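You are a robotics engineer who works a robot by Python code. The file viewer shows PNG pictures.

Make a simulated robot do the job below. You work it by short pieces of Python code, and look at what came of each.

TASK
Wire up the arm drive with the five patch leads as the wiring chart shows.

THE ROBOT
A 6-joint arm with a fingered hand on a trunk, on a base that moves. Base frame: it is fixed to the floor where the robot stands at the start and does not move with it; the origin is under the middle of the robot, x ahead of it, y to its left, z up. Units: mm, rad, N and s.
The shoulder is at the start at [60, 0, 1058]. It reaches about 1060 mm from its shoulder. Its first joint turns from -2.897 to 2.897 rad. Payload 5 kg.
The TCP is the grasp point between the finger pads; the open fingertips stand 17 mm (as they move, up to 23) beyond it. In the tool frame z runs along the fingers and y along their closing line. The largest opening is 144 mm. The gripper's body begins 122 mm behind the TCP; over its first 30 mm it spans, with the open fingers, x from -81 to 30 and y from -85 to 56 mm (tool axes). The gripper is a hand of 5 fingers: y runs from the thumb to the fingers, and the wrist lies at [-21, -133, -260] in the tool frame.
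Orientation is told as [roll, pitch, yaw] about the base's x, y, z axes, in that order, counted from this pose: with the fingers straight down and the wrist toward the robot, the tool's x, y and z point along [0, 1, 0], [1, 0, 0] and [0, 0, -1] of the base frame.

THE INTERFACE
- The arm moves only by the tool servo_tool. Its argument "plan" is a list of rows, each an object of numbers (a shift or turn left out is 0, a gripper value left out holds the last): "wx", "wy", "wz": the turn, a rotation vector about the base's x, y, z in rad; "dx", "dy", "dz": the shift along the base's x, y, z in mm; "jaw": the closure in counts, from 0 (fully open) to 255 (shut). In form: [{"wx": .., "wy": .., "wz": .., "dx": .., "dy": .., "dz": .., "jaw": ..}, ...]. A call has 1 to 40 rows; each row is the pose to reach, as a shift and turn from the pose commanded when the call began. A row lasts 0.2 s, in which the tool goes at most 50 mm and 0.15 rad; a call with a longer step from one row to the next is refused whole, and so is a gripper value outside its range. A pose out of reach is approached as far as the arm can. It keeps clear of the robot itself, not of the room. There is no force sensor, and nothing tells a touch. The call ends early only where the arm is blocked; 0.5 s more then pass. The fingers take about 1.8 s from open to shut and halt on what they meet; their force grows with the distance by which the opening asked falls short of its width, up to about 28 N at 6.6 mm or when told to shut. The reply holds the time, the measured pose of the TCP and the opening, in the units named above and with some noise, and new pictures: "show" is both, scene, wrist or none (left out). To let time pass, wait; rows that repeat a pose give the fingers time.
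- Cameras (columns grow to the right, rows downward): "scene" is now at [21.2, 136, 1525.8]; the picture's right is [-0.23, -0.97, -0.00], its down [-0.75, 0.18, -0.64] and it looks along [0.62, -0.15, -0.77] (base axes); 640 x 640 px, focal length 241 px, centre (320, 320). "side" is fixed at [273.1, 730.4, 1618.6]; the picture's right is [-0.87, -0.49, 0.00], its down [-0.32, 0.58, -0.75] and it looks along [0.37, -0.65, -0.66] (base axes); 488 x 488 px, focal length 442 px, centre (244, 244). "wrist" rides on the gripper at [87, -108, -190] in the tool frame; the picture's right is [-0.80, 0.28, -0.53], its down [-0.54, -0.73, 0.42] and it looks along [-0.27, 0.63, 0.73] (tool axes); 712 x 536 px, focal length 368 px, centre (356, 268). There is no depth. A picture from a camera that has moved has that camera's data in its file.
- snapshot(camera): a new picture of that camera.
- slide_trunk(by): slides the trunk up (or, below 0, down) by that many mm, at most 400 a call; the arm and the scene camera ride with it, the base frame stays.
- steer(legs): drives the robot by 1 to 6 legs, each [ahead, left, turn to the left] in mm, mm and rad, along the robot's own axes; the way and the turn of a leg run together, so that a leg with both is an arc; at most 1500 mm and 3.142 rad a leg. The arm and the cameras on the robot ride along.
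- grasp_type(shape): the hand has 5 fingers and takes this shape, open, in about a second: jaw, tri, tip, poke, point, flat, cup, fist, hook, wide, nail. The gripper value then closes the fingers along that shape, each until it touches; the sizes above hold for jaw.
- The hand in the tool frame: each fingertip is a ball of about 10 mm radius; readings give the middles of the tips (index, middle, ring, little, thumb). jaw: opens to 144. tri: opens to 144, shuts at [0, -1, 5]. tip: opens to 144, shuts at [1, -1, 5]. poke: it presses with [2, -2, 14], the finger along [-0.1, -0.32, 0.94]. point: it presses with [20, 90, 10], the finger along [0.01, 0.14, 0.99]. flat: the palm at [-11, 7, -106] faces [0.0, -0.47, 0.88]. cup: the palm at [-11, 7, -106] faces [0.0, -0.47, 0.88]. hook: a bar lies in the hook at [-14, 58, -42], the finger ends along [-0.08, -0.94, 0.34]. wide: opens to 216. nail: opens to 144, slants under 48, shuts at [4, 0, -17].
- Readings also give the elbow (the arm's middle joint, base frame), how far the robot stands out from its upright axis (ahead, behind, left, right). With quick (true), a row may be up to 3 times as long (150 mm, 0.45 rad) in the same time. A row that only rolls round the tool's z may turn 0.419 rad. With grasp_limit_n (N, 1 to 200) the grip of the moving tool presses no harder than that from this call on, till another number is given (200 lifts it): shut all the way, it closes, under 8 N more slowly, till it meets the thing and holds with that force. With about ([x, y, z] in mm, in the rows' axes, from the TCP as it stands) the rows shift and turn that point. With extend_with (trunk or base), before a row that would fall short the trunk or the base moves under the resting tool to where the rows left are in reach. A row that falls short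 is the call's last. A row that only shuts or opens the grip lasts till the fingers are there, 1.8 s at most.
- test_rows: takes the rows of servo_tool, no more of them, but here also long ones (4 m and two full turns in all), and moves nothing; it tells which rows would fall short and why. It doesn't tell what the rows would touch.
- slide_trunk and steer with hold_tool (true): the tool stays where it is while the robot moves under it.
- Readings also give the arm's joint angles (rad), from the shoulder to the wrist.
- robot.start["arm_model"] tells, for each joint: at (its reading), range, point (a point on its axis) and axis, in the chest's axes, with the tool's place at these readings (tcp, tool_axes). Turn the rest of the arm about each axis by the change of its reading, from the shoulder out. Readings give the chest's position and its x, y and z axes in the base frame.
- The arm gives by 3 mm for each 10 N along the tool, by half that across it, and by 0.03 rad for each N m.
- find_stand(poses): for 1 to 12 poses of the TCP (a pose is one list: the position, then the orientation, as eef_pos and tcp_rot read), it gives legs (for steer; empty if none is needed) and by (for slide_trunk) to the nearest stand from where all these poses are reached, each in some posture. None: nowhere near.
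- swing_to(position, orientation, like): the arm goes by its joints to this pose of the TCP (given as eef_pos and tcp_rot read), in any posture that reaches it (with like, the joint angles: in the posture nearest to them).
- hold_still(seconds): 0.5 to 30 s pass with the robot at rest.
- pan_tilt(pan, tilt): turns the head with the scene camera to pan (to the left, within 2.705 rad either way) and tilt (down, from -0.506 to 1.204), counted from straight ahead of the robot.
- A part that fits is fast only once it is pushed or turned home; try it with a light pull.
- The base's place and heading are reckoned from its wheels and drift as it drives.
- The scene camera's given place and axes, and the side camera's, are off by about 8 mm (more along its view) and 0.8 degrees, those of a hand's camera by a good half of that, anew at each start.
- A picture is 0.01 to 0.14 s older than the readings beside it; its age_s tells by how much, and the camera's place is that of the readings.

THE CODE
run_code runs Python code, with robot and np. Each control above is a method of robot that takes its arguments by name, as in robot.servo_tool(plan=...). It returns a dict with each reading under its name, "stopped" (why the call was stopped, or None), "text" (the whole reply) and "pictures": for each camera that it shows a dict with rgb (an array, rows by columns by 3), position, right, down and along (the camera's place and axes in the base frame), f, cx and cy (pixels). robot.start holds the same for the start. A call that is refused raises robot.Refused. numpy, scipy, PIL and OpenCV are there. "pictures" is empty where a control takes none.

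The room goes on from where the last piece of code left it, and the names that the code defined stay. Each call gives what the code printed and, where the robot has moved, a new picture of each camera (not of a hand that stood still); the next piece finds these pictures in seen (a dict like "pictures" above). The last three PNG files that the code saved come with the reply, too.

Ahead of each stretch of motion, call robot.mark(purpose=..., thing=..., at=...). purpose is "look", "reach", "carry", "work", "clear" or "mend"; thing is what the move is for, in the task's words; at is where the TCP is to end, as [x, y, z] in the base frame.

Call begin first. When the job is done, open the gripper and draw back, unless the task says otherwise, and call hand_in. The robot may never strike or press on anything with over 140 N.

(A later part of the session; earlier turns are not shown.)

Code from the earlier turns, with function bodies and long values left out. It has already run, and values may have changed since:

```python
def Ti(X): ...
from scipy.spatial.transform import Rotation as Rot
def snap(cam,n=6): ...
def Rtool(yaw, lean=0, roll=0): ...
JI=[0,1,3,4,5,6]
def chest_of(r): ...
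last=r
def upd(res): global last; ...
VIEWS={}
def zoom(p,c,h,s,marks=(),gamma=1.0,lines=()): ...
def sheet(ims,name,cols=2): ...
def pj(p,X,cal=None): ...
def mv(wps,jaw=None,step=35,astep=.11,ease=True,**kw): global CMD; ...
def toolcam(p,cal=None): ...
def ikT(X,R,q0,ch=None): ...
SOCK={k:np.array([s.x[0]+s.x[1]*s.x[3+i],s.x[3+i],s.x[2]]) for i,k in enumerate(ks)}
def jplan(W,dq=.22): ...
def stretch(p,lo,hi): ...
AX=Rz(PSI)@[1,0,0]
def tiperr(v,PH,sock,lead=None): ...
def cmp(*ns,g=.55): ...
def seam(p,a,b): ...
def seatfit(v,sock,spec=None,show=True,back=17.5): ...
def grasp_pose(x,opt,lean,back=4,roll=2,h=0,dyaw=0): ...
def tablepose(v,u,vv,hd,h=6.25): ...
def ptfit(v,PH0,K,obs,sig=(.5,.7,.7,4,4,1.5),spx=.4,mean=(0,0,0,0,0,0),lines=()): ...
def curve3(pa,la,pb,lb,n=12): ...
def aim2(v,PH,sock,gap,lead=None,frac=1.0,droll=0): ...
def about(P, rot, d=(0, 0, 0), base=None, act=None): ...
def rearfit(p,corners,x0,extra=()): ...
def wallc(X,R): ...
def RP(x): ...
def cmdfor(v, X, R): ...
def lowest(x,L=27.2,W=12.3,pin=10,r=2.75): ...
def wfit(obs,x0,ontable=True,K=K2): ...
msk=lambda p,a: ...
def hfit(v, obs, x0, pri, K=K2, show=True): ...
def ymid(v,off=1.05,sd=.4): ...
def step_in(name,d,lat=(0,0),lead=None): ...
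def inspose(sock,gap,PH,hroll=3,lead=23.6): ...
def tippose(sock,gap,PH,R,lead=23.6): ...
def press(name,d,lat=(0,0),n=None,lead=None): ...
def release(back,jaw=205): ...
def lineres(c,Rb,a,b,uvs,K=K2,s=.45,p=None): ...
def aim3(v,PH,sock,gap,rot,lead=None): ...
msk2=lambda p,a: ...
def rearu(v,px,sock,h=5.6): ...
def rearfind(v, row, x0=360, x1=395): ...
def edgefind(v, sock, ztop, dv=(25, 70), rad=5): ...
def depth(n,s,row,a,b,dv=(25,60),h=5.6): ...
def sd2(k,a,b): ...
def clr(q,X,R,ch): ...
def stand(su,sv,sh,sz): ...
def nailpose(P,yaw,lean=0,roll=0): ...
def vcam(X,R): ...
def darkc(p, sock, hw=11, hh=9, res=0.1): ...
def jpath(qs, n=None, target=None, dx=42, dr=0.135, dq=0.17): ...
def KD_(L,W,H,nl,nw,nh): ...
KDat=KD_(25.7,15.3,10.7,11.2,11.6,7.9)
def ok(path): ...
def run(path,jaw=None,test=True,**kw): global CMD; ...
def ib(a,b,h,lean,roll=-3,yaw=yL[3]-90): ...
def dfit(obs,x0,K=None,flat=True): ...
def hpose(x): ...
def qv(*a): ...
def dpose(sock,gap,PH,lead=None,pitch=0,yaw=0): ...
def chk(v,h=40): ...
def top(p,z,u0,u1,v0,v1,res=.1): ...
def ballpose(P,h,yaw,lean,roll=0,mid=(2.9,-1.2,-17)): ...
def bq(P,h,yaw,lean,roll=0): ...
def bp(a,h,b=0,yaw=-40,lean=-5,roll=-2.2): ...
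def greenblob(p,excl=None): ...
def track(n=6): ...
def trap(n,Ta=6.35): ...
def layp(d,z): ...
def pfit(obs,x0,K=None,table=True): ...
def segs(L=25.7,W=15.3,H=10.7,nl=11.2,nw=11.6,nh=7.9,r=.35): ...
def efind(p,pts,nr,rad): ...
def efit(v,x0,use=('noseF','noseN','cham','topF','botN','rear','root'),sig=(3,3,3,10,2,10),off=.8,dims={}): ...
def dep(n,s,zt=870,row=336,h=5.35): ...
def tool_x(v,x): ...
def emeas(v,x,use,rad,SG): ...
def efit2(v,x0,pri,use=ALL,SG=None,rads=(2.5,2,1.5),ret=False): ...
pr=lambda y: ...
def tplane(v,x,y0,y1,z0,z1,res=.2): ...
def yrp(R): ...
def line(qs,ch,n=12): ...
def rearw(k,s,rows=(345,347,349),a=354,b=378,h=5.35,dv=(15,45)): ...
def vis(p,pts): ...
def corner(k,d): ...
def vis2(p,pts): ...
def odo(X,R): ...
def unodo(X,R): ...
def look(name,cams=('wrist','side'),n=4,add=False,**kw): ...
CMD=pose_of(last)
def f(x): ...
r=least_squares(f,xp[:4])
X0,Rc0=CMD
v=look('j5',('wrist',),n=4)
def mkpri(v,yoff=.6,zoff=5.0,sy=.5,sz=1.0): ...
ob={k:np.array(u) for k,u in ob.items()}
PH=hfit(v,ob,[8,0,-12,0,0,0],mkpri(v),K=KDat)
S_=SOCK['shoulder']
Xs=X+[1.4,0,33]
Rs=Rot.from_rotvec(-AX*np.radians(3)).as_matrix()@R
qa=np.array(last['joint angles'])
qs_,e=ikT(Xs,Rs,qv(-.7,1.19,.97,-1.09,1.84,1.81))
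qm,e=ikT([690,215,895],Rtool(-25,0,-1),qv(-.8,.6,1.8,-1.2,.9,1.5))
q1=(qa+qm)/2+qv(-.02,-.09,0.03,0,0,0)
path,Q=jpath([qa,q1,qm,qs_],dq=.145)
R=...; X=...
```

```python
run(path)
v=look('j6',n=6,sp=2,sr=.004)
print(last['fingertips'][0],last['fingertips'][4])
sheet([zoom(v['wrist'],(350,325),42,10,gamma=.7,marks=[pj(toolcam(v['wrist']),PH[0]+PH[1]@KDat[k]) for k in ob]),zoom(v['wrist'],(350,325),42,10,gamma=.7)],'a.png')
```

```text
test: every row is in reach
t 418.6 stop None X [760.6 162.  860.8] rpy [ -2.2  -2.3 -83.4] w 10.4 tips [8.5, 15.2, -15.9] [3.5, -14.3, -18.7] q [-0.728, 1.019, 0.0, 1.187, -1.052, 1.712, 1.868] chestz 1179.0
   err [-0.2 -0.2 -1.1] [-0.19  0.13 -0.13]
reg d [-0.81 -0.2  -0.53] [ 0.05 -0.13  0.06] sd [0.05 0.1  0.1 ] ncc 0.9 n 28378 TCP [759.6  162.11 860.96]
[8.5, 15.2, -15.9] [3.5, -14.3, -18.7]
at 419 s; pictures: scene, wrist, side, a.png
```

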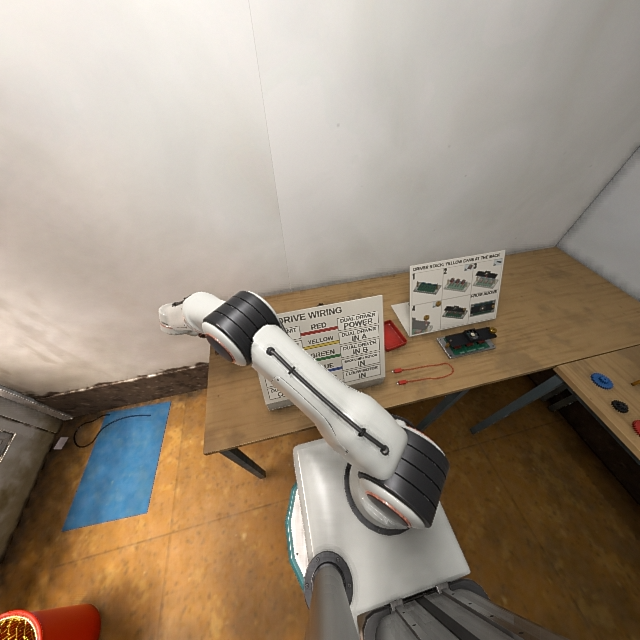

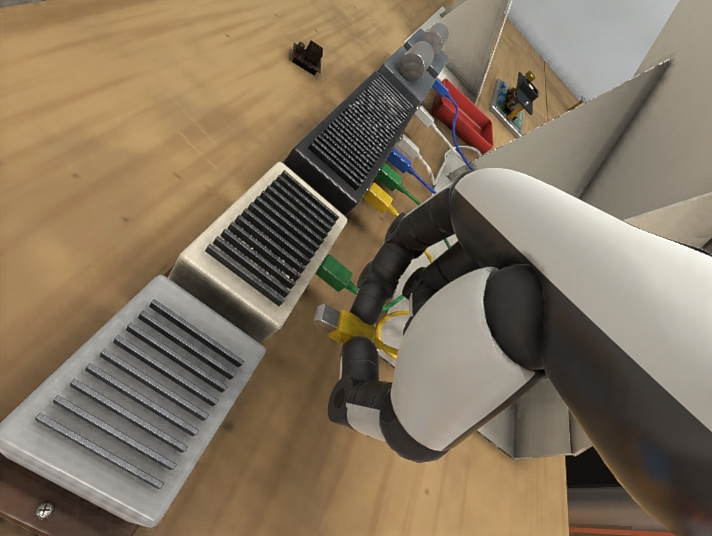

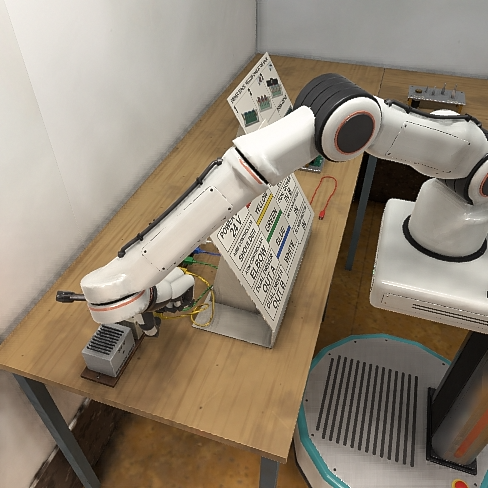

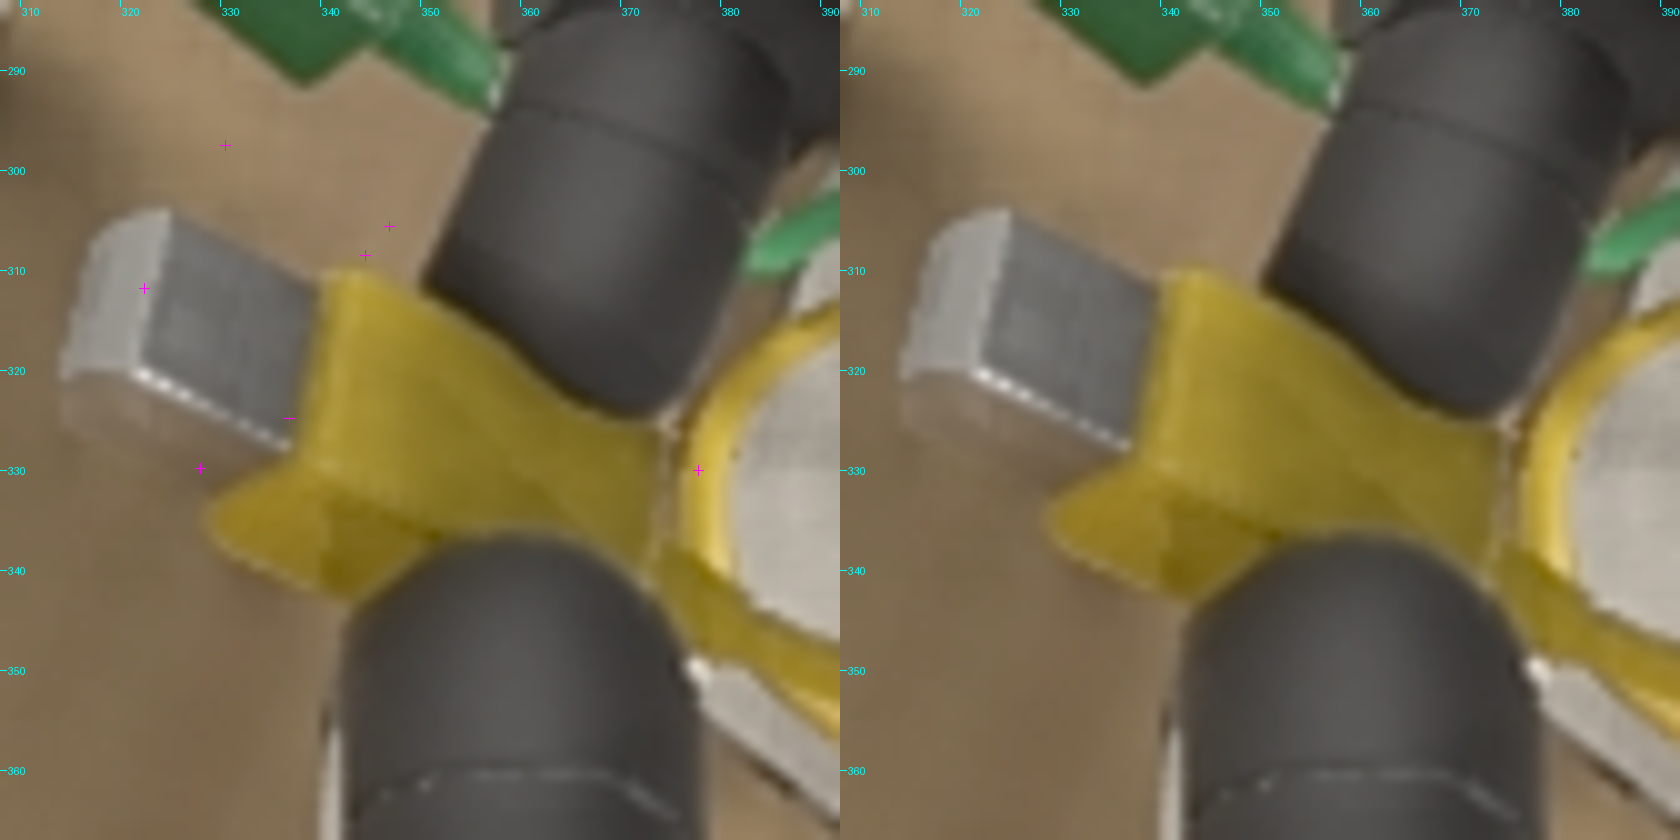

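```python
w=snap('wrist',4)
a=w['rgb'][290:350,310:380].astype(float);b=v['wrist']['rgb'][290:350,310:380].astype(float);print('diff',np.abs(a-b).mean().round(2))
ob={'TFF':(342.8,309.2),'TFN':(338.5,330),'TRF':(374.7,325.5),'BFN':(327.6,335),'NFF':(325,303.7),'NFN':(321.7,320),'NRF':(339.8,311.7),'NRN':(337.5,328)}
ob={k:np.array(u) for k,u in ob.items()}
PH=hfit(v,ob,[8,0,-12,0,0,0],mkpri(v),K=KDat)
hfit(v,ob,[8,0,-12,0,0,0],lambda x,c,Rb:[],K=KDat)
X,R=dpose(S_,8,PH);print(X,yrp(R))
```

```text
diff 1.39
x [ 11.62   0.62 -12.93   6.98   5.     4.05] sd [0.3 0.4 0.7 0.6 0.9 1.2] res [-1.1 -2.2 -0.8  0.  -0.5  0.4  0.6  2.1  1.  -0.3 -0.1  0.2  1.5 -0.2
 -0.5  0.2  0.5 -0.1] 
 axis-mid [0.06 0.85 4.86] tip [ 37.38  -2.54 -15.2 ]
x [ 10.9    1.81 -11.14   6.88   4.49   3.62] sd [0.9 1.3 2.  0.6 1.1 1.3] res [-1.1 -1.9 -1.1 -0.2 -0.7  0.2  0.9  1.7  1.2  0.1 -0.1  0.3  1.5 -0.1
 -0.7  0. ] 
 axis-mid [0.05 1.94 6.54] tip [ 36.68  -1.31 -13.18]
[762.29 163.03 829.91] [ -4.  -5. -96.]
at 419 s; pictures: none, as the robot has not moved
```

```python
X,R=dpose(S_,5,PH);Xc,Rc=cmdfor(v,X,R)
mv([(Xc+[-4,0,10],Rc),(Xc,Rc)],step=11,astep=.06)
v=look('j7',n=6)
print(last['fingertips'][0],last['fingertips'][4],'tip',tiperr(v,PH,S_).round(2),'give',(v['tp'][0]-CMD[0]).round(2))
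sheet([zoom(v['wrist'],(350,325),42,10,gamma=.7,marks=[pj(toolcam(v['wrist']),PH[0]+PH[1]@KDat[k]) for k in ob]),zoom(v['side'],(150,320),30,14,gamma=.7,marks=[pj(v['side'],S_)])],'a.png')
```

```text
test: every row is in reach
t 420.3 stop None X [765.5 163.8 831.7] rpy [ -4.5  -4.5 -96.5] w 10.5 tips [10.7, 13.7, -15.1] [8.0, -16.0, -17.8] q [-0.693, 1.237, 0.0, 0.864, -1.094, 2.016, 1.794] chestz 1179.0
   err [-1.   0.8  0.9] [-0.08 -0.   -0.22]
reg d [-1.    0.69 -1.31] [-0.07  0.05  0.01] sd [0.06 0.1  0.11] ncc 0.88 n 17232 TCP [764.94 164.17 830.66]
[10.7, 13.7, -15.1] [8.0, -16.0, -17.8] tip [-5.34  0.95  0.71] give [-1.55  1.12 -0.13]
at 420 s; pictures: scene, wrist, side, a.png
```

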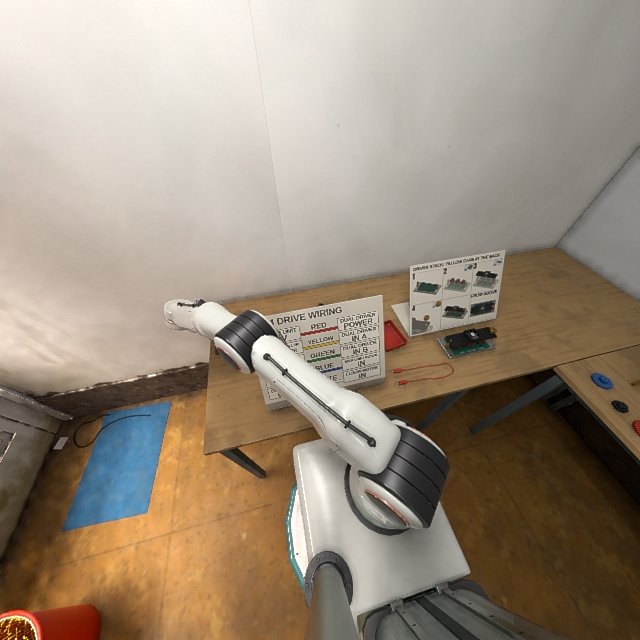

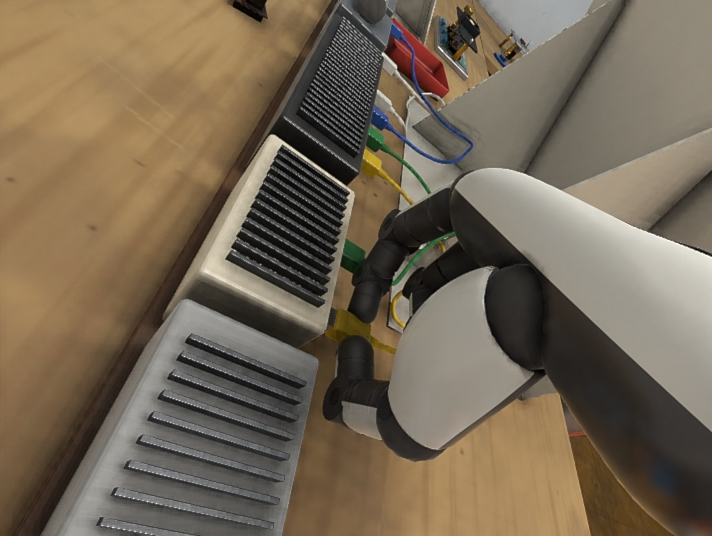

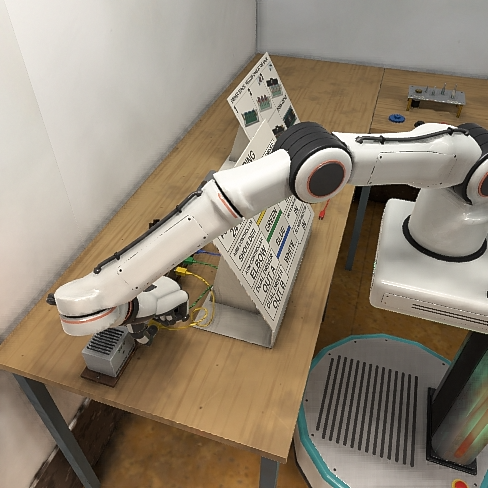

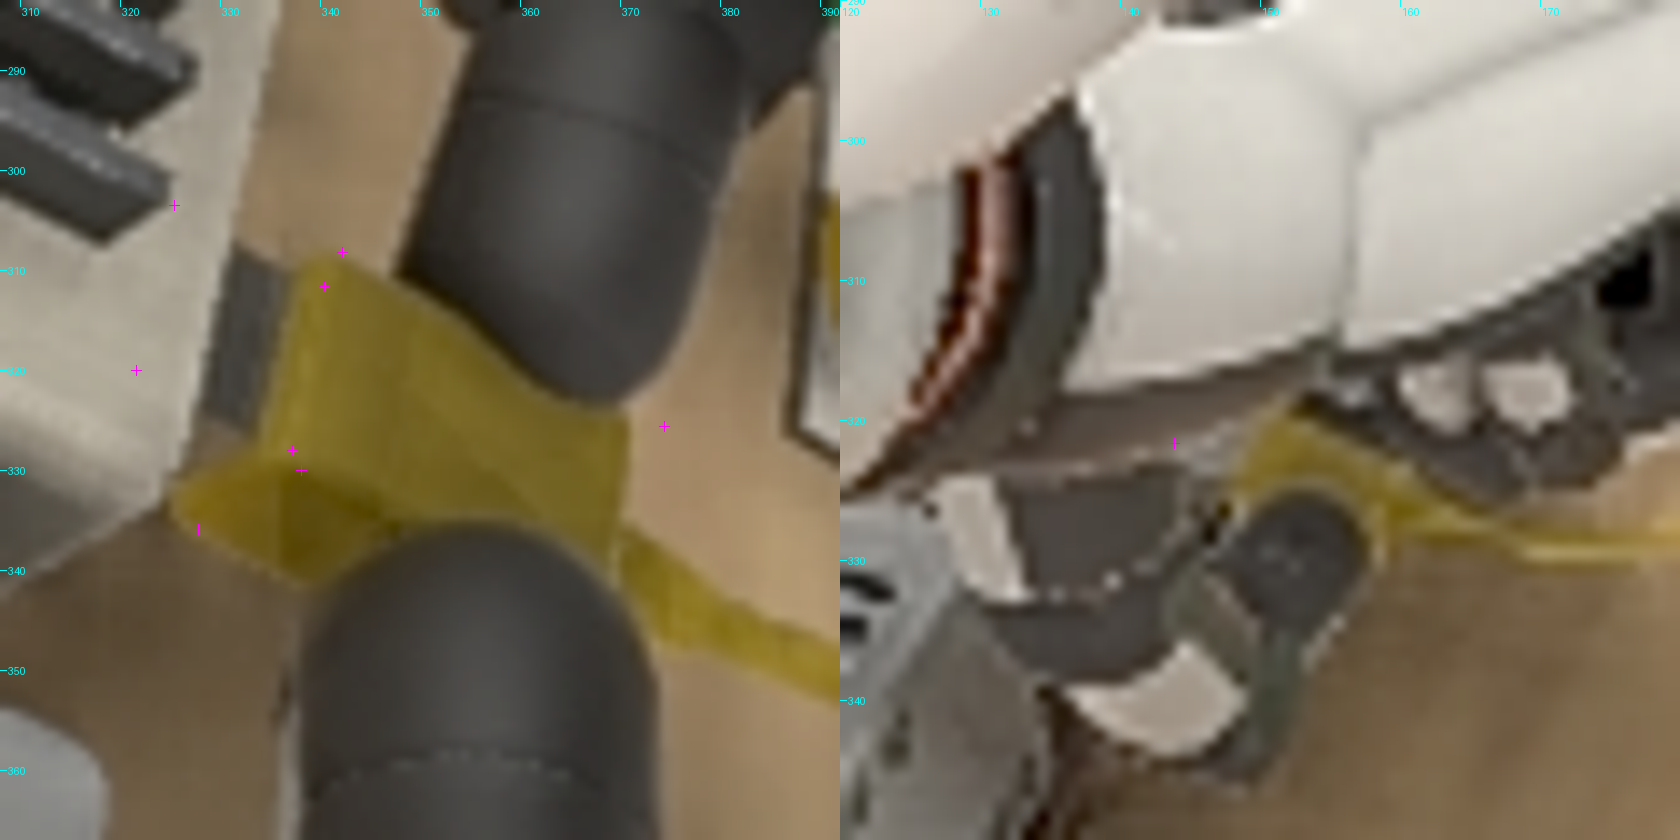

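```python
ob={'TFF':(339.3,307.7),'TFN':(334.7,328.2),'TRF':(371.2,324.3),'BFN':(324.1,333.2),'NRF':(336.3,310),'NRN':(333.6,326.3)}
ob={k:np.array(u) for k,u in ob.items()}
p0=mkpri(v)
PH=hfit(v,ob,[14,0,-12,7,5,4],lambda x,c,Rb:np.r_[p0(x,c,Rb),(x[3:]-[7,5,4])/[2,1.5,2]],K=KDat)
print('tip',tiperr(v,PH,S_).round(2),'plug ang',Rot.from_matrix(v['tp'][1]@PH[1]).as_euler('ZYX',degrees=True).round(1))
```

```text
x [ 14.36  -0.16 -13.32   6.32   5.73   4.17] sd [0.3 0.4 0.7 0.6 0.9 1.1] res [-0.8 -2.5 -0.7  0.2 -0.3  1.  -0.3  2.3  1.7 -0.1 -0.1  0.1  1.9 -1.4
 -0.3  0.5  0.1] 
 axis-mid [0.06 1.54 3.63] tip [ 40.12  -3.01 -15.92]
tip [-2.51  1.14  1.17] plug ang [-0.2 -0.7  0.1]
at 420 s; pictures: none, as the robot has not moved
```

```python
robot.mark(purpose='work',thing='yellow lead plug into CONTROLLER SHOULDER',at=list(map(float,Ti(CMD[0]+AX*16))))
X0,Rc0=CMD
run((CMD,[(X0+AX*d+[0,-0.8,-0.9],Rc0) for d in (0.5,2,3.6,5.2,6.8)]))
v=look('j8',('wrist',),n=5)
print(last['fingertips'][0],last['fingertips'][4],'tip',tiperr(v,PH,S_).round(2),'give',(v['tp'][0]-CMD[0]).round(2))
rearw('j7','shoulder',(327,330,333),362,384,dv=(-60,-25));rearw('j8','shoulder',(327,330,333),362,384,dv=(-60,-25))
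mk=lambda v:zoom(v['wrist'],(355,325),42,10,gamma=.7,marks=[pj(toolcam(v['wrist']),PH[0]+PH[1]@KDat[k]) for k in ob])
sheet([mk(VIEWS['j7']),mk(v)],'a.png')
```

```text
test: every row is in reach
t 421.7 stop None X [772.1 163.2 831.2] rpy [ -4.4  -4.4 -96.4] w 10.3 tips [7.2, 14.7, -15.7] [6.1, -16.2, -17.7] q [-0.688, 1.257, 0.0, 0.827, -1.107, 2.033, 1.772] chestz 1179.0
   err [-1.2  0.9  1.3] [ 0.02 -0.13 -0.09]
reg d [-0.44  0.22 -1.21] [-0.02  0.04  0.01] sd [0.05 0.09 0.1 ] ncc 0.89 n 18391 TCP [771.41 163.86 830.26]
[7.2, 14.7, -15.7] [6.1, -16.2, -17.7] tip [3.94 0.89 0.83] give [-1.88  1.55  0.36]
j7 rear [42.26, 42.46, 42.38] TCP [-44.21   1.87 -11.24] give [-1.55  1.12 -0.13] edge (0.48, 0.15)
j8 rear [35.73, 38.27, 38.42] TCP [-37.74   1.56 -11.64] give [-1.88  1.55  0.36] edge (0.67, 0.12)
at 422 s; pictures: scene, wrist, side, a.png
```

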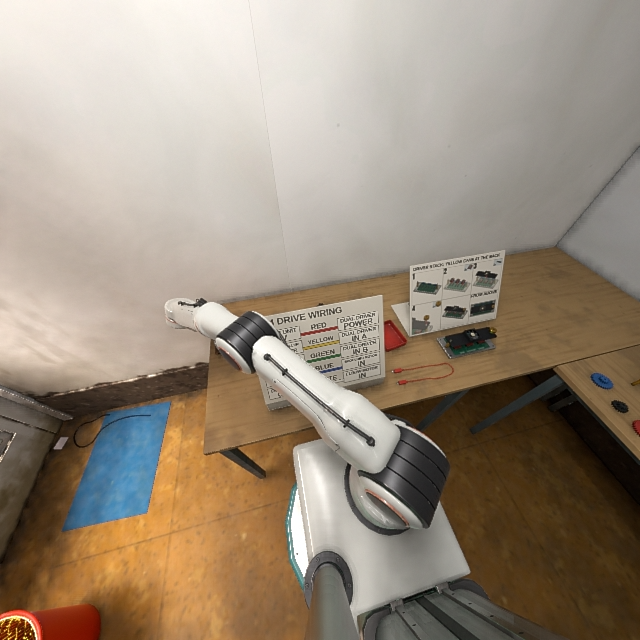

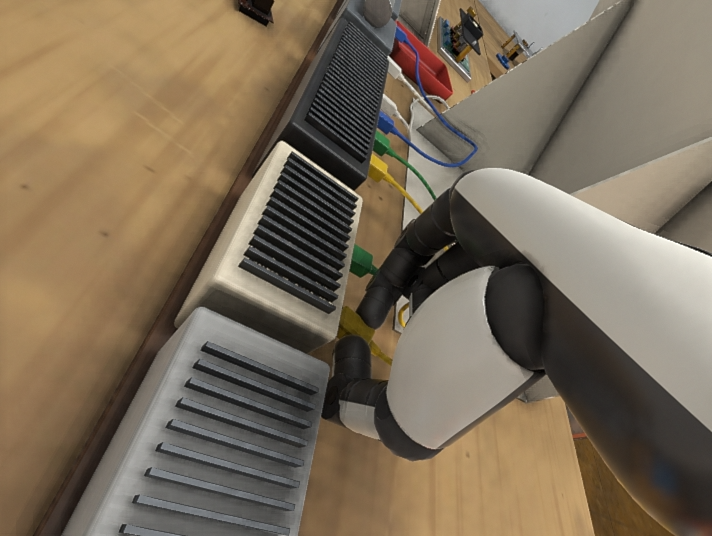

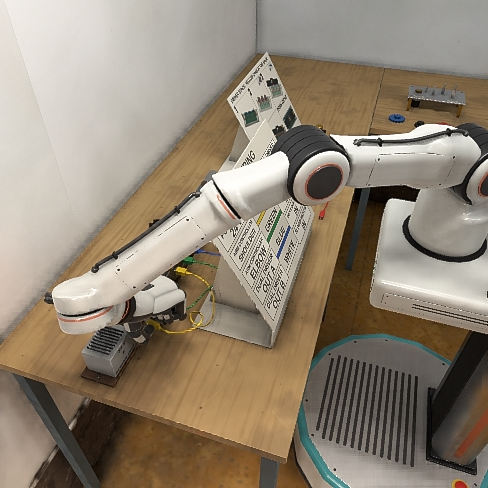

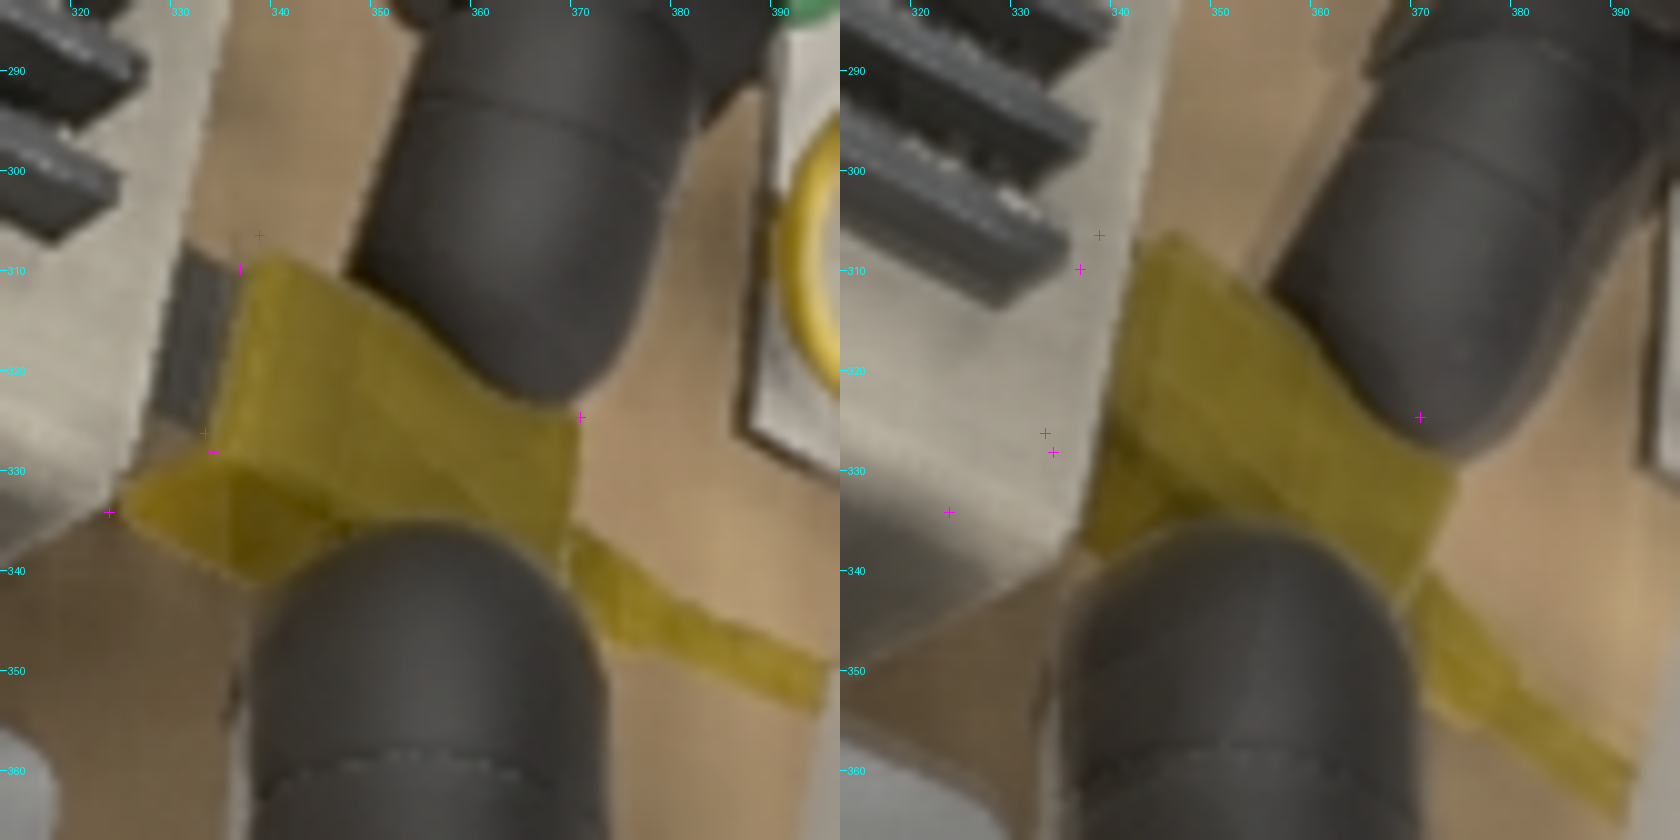

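```python
ims=[]
for i in range(4):
    r=robot.snapshot(camera='wrist');print(r['time_s'],r.get('fingertips',[0]*5)[0],r.get('fingertips',[0]*5)[4]);ims.append(zoom(r['pictures']['wrist'],(360,310),55,4,gamma=.7))
sheet(ims,'a.png',4)
upd(r) if 'fingertips' in r else None
v=look('j9',n=6)
sheet([mk(v),zoom(v['side'],(150,320),30,14,gamma=.7,marks=[pj(v['side'],S_)])],'b.png')
```

```text
Traceback (most recent call last):
  File "code299", line 3, in <module>
    r=robot.snapshot(camera='wrist');print(r['time_s'],r.get('fingertips',[0]*5)[0],r.get('fingertips',[0]*5)[4]);ims.append(zoom(r['pictures']['wrist'],(360,310),55,4,gamma=.7))
                                           ~^^^^^^^^^^
KeyError: 'time_s'
at 422 s; pictures: none, as the robot has not moved
```

```python
ims=[zoom(robot.snapshot(camera='wrist')['pictures']['wrist'],(360,310),55,4,gamma=.7) for i in range(4)]
sheet(ims,'a.png',4)
v=look('j9',n=6)
sheet([mk(v),zoom(v['side'],(150,320),30,14,gamma=.7,marks=[pj(v['side'],S_)])],'b.png')
```

```text
reg d [-0.5   0.01 -1.38] [-0.02  0.05  0.01] sd [0.06 0.1  0.1 ] ncc 0.88 n 18352 TCP [771.32 163.53 830.1 ]
at 422 s; pictures: a.png, b.png
```

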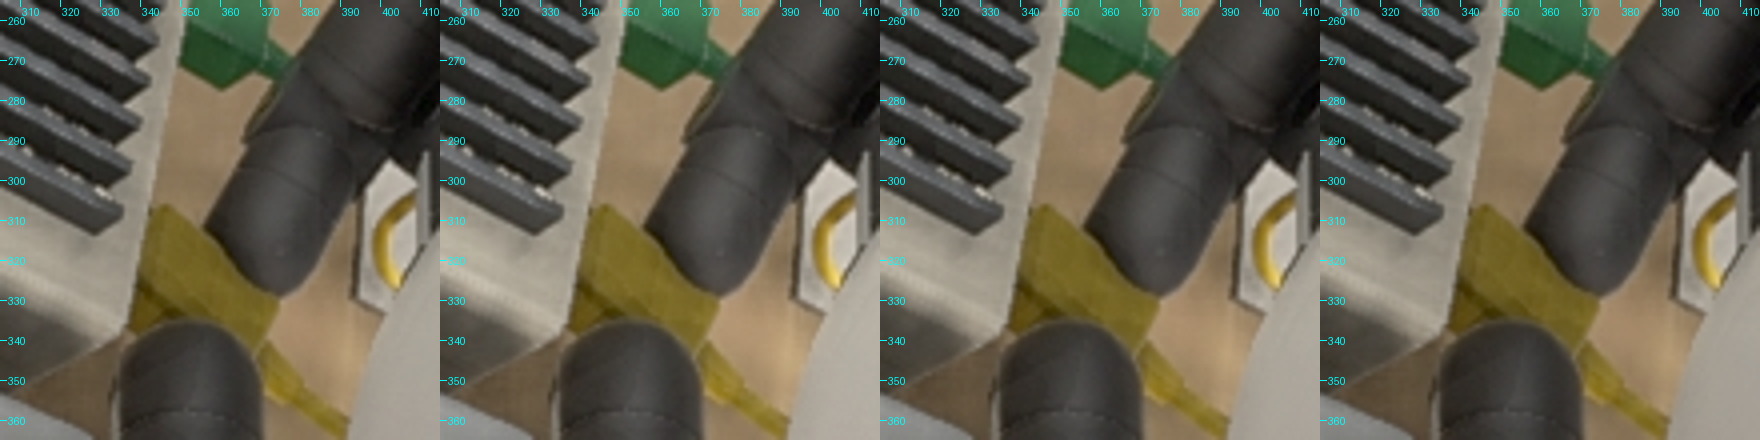

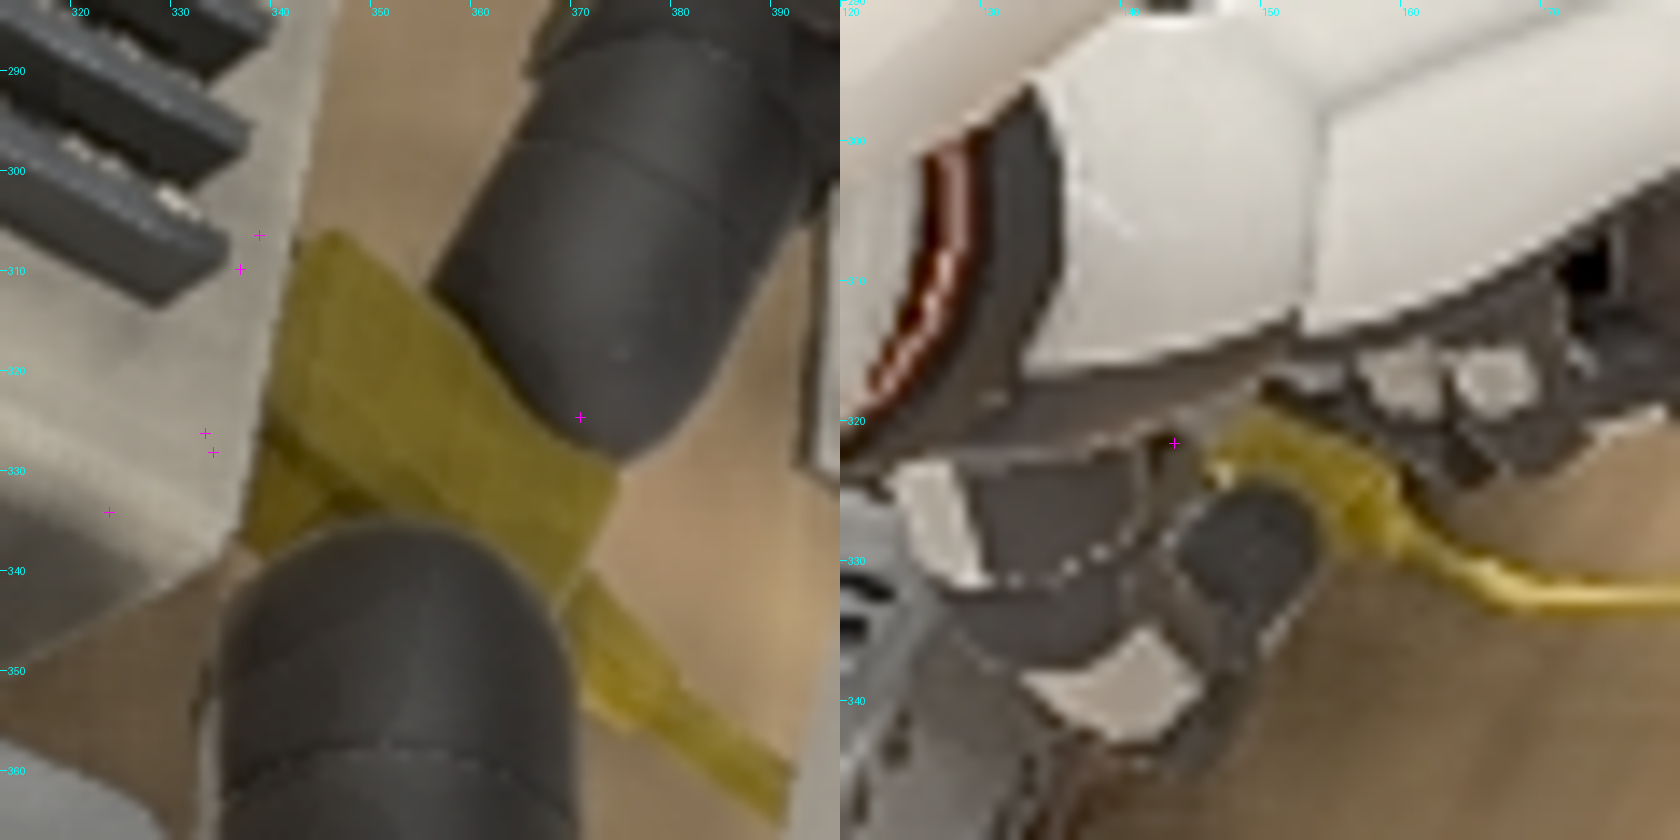

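```python
for n in ['f%d'%i for i in range(12,22)]+['g%d'%i for i in range(9,20)]+['j5','j6','j7','j8']: r=VIEWS[n]['r'];print(n,r['time_s'],r['fingertips'][0],r['fingertips'][4],r['width'])
ob={'TFF':(346.5,305.3),'TFN':(338.8,324),'TRF':(375.5,330)}
ob={k:np.array(u) for k,u in ob.items()}
PHx=hfit(v,ob,[12,0,-13,-7,5,4],lambda x,c,Rb:np.r_[(x[2]+13.3)/.6,(x[4:]-[5,3])/[3,3]],K=KDat)
print('tip',tiperr(v,PHx,S_).round(2),'plug ang',Rot.from_matrix(v['tp'][1]@PHx[1]).as_euler('ZYX',degrees=True).round(1))
```

```text
f12 266.0 [4.7, 14.5, -16.9] [5.6, -17.6, -17.8] 9.9
f13 272.5 [5.1, 14.3, -16.5] [4.7, -16.5, -18.8] 10.7
f14 273.5 [5.1, 14.3, -16.5] [4.7, -16.5, -18.8] 10.6
f15 274.2 [5.1, 14.3, -16.5] [4.7, -16.5, -18.8] 10.6
f16 275.6 [4.3, 14.1, -16.9] [3.9, -16.9, -19.2] 10.7
f17 276.7 [4.3, 14.1, -16.9] [3.2, -16.8, -18.8] 10.7
f18 277.5 [4.3, 14.1, -16.9] [3.2, -16.8, -18.8] 10.7
f19 278.1 [3.8, 15.5, -17.5] [3.2, -16.8, -18.8] 10.7
f20 278.8 [3.8, 15.5, -17.5] [2.3, -16.0, -19.3] 11.0
f21 279.6 [4.8, 13.4, -16.7] [3.5, -16.4, -19.1] 11.2
g9 301.6 [3.7, 14.7, -15.9] [3.5, -16.7, -18.9] 12.1
g10 305.3 [5.0, 15.0, -17.4] [3.5, -16.7, -18.9] 12.1
g11 335.9 [4.3, 14.0, -16.0] [4.3, -16.9, -17.6] 10.2
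g12 344.0 [4.3, 14.0, -16.0] [4.3, -16.9, -17.6] 10.2
g13 347.4 [4.3, 14.0, -16.0] [4.3, -16.9, -17.6] 10.2
g14 350.7 [4.3, 14.0, -16.0] [4.3, -16.9, -17.6] 10.2
g15 352.1 [4.3, 14.0, -16.0] [4.3, -16.9, -17.6] 10.2
g16 353.8 [4.3, 14.0, -16.0] [4.3, -16.9, -17.6] 10.2
g17 355.3 [3.4, 13.9, -16.2] [2.9, -16.5, -19.3] 10.1
g18 356.0 [3.4, 13.9, -16.2] [2.9, -16.7, -19.0] 10.1
g19 357.3 [5.5, 14.0, -17.3] [2.5, -16.6, -18.8] 10.2
j5 413.2 [3.8, 15.2, -16.8] [5.7, -15.6, -19.1] 9.5
j6 418.6 [8.5, 15.2, -15.9] [3.5, -14.3, -18.7] 10.4
j7 420.3 [10.7, 13.7, -15.1] [8.0, -16.0, -17.8] 10.5
j8 421.7 [7.2, 14.7, -15.7] [6.1, -16.2, -17.7] 10.3
x [ 11.67   1.07 -13.26  -4.83   6.9    5.35] sd [0.3 0.4 0.6 0.8 1.2 1.7] res [ 0.2 -0.1 -0.3  0.1  0.2 -0.1  0.1  0.6  0.8] 
 axis-mid [0.05 1.41 4.04] tip [ 37.44   3.25 -16.39]
tip [ 0.53 -5.34  1.85] plug ang [-11.1  -2.8   0.5]
at 422 s; pictures: none, as the robot has not moved
```

```python
robot.mark(purpose='mend',thing='yellow lead plug turned in the pinch at CONTROLLER SHOULDER',at=list(map(float,Ti(CMD[0]-AX*6))))
X0,Rc0=CMD
run((CMD,[(X0-AX*d,Rc0) for d in (2,4.5,6.5,7)]),jaw=255,grasp_limit_n=14)
print(last['fingertips'][0],last['fingertips'][4])
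v=look('j10',('wrist',),n=6)
sheet([mk(v),zoom(robot.snapshot(camera='wrist')['pictures']['wrist'],(355,325),42,10,gamma=.7)],'a.png')
```

```text
test: every row is in reach
t 423.4 stop None X [766.  162.7 829.7] rpy [ -4.4  -4.5 -96.4] w 11.0 tips [4.0, 15.4, -17.8] [7.4, -16.1, -18.5] q [-0.691, 1.234, 0.0, 0.871, -1.089, 2.005, 1.799] chestz 1179.0
   err [-0.3  0.5 -0.2] [-0.1  -0.12 -0.09]
[4.0, 15.4, -17.8] [7.4, -16.1, -18.5]
reg d [-0.81  0.37 -1.13] [-0.02  0.03  0.02] sd [0.06 0.1  0.1 ] ncc 0.88 n 17630 TCP [765.34 162.47 829.62]
at 423 s; pictures: scene, wrist, side, a.png
```

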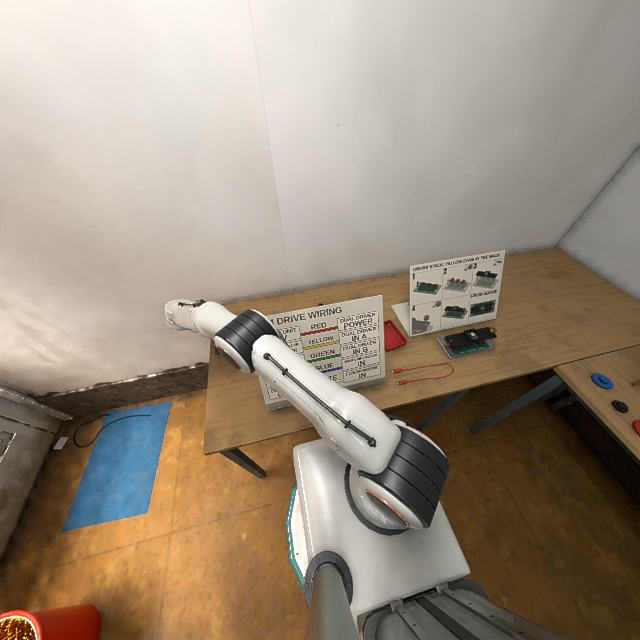

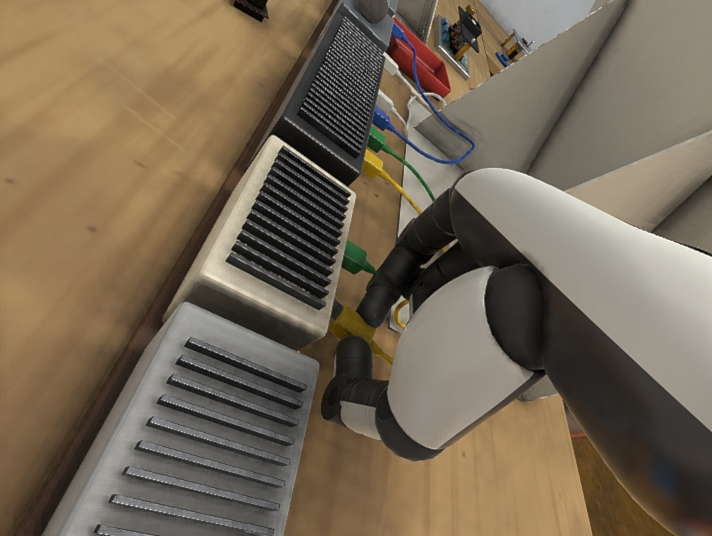

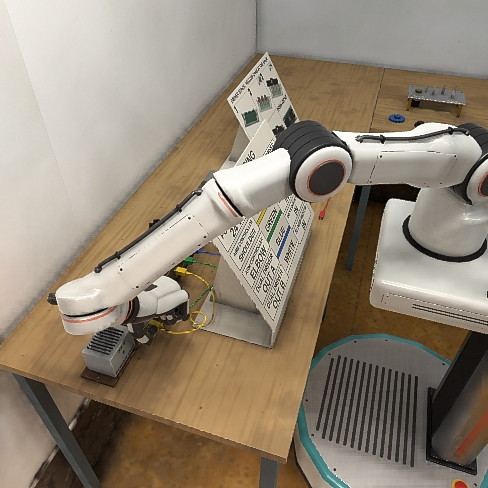

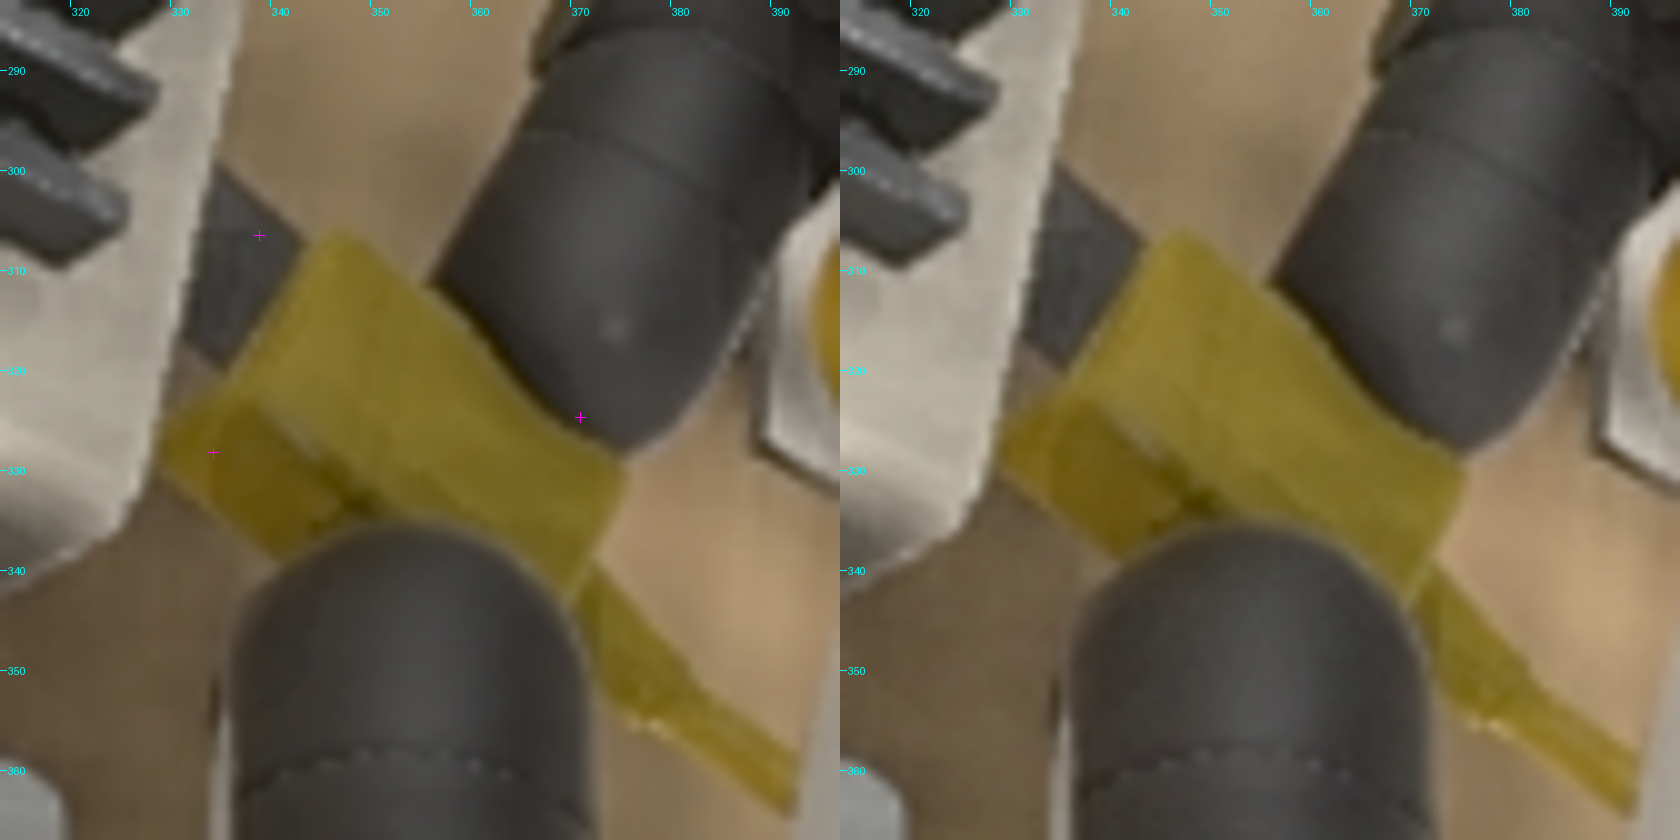

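```python
ob={'TFF':(347,305.2),'TFN':(336.8,323),'TRF':(376,329.7),'BFN':(327.5,329),'NRF':(343.7,307.3),'NRN':(335.3,320.3)}
ob={k:np.array(u) for k,u in ob.items()}
p0=mkpri(v,zoff=4.6)
PH=hfit(v,ob,[12,0,-13,-7,5,4],lambda x,c,Rb:np.r_[p0(x,c,Rb),(x[4:]-[5,3])/[3,3]],K=KDat)
xh,L=efit(v,[11.6,1.2,-13.3,-7,4,2],use=('noseF','noseN','rear','root'),off=.9)
X,R=dpose(S_,5,PH);print(X,yrp(R),'tip now',tiperr(v,PH,S_).round(2))
```

```text
x [ 11.96   1.21 -13.48  -7.91   2.37   3.12] sd [0.3 0.4 0.6 0.7 1.1 1.3] res [-1.8 -1.4 -0.7 -0.7  0.9  0.8 -1.2 -0.9  0.2  0.4  2.5  2.   0.2  0.3
 -0.9  0. ] 
 axis-mid [0.06 0.7  4.92] tip [ 37.74   4.8  -14.56]
efit [ 11.25   1.82 -11.31 -13.47   0.39   3.24] tip [ 36.83   7.95 -11.49] {'noseF': (12, 0.13, 0.47), 'noseN': (12, 0.04, 0.66), 'rear': (8, 0.17, 0.49), 'root': (12, -0.06, 0.13)}
[765.31 160.73 828.97] [ -3.  -3. -82.] tip now [-5.5  -8.12 -0.37]
at 423 s; pictures: none, as the robot has not moved
```

```python
PH=hpose([11.96,1.25,-13.4,-8.3,2.4,3.1])
X,R=dpose(S_,4,PH);Xc,Rc=cmdfor(v,X,R)
mv([(Xc,Rc)],step=5,astep=.06)
v=look('j11',('wrist',),n=6)
print(last['fingertips'][0],last['fingertips'][4],'tip',tiperr(v,PH,S_).round(2),'give',(v['tp'][0]-CMD[0]).round(2))
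sheet([mk(VIEWS['j10']),mk(v)],'a.png')
```

```text
test: every row is in reach
t 425.1 stop None X [767.4 161.2 828.9] rpy [ -3.   -2.7 -81.2] w 10.2 tips [3.7, 15.6, -15.8] [6.8, -15.8, -18.6] q [-0.721, 1.087, 0.0, 1.15, -1.052, 1.665, 1.864] chestz 1179.0
   err [ 0.1  0.8 -0.4] [-0.05  0.09 -0.21]
reg d [-0.99  0.11 -0.57] [ 0.03 -0.09 -0.11] sd [0.04 0.08 0.09] ncc 0.92 n 22711 TCP [766.51 161.16 828.37]
[3.7, 15.6, -15.8] [6.8, -15.8, -18.6] tip [-3.78  0.3  -0.71] give [-0.74  0.69 -0.97]
at 425 s; pictures: scene, wrist, side, a.png
```

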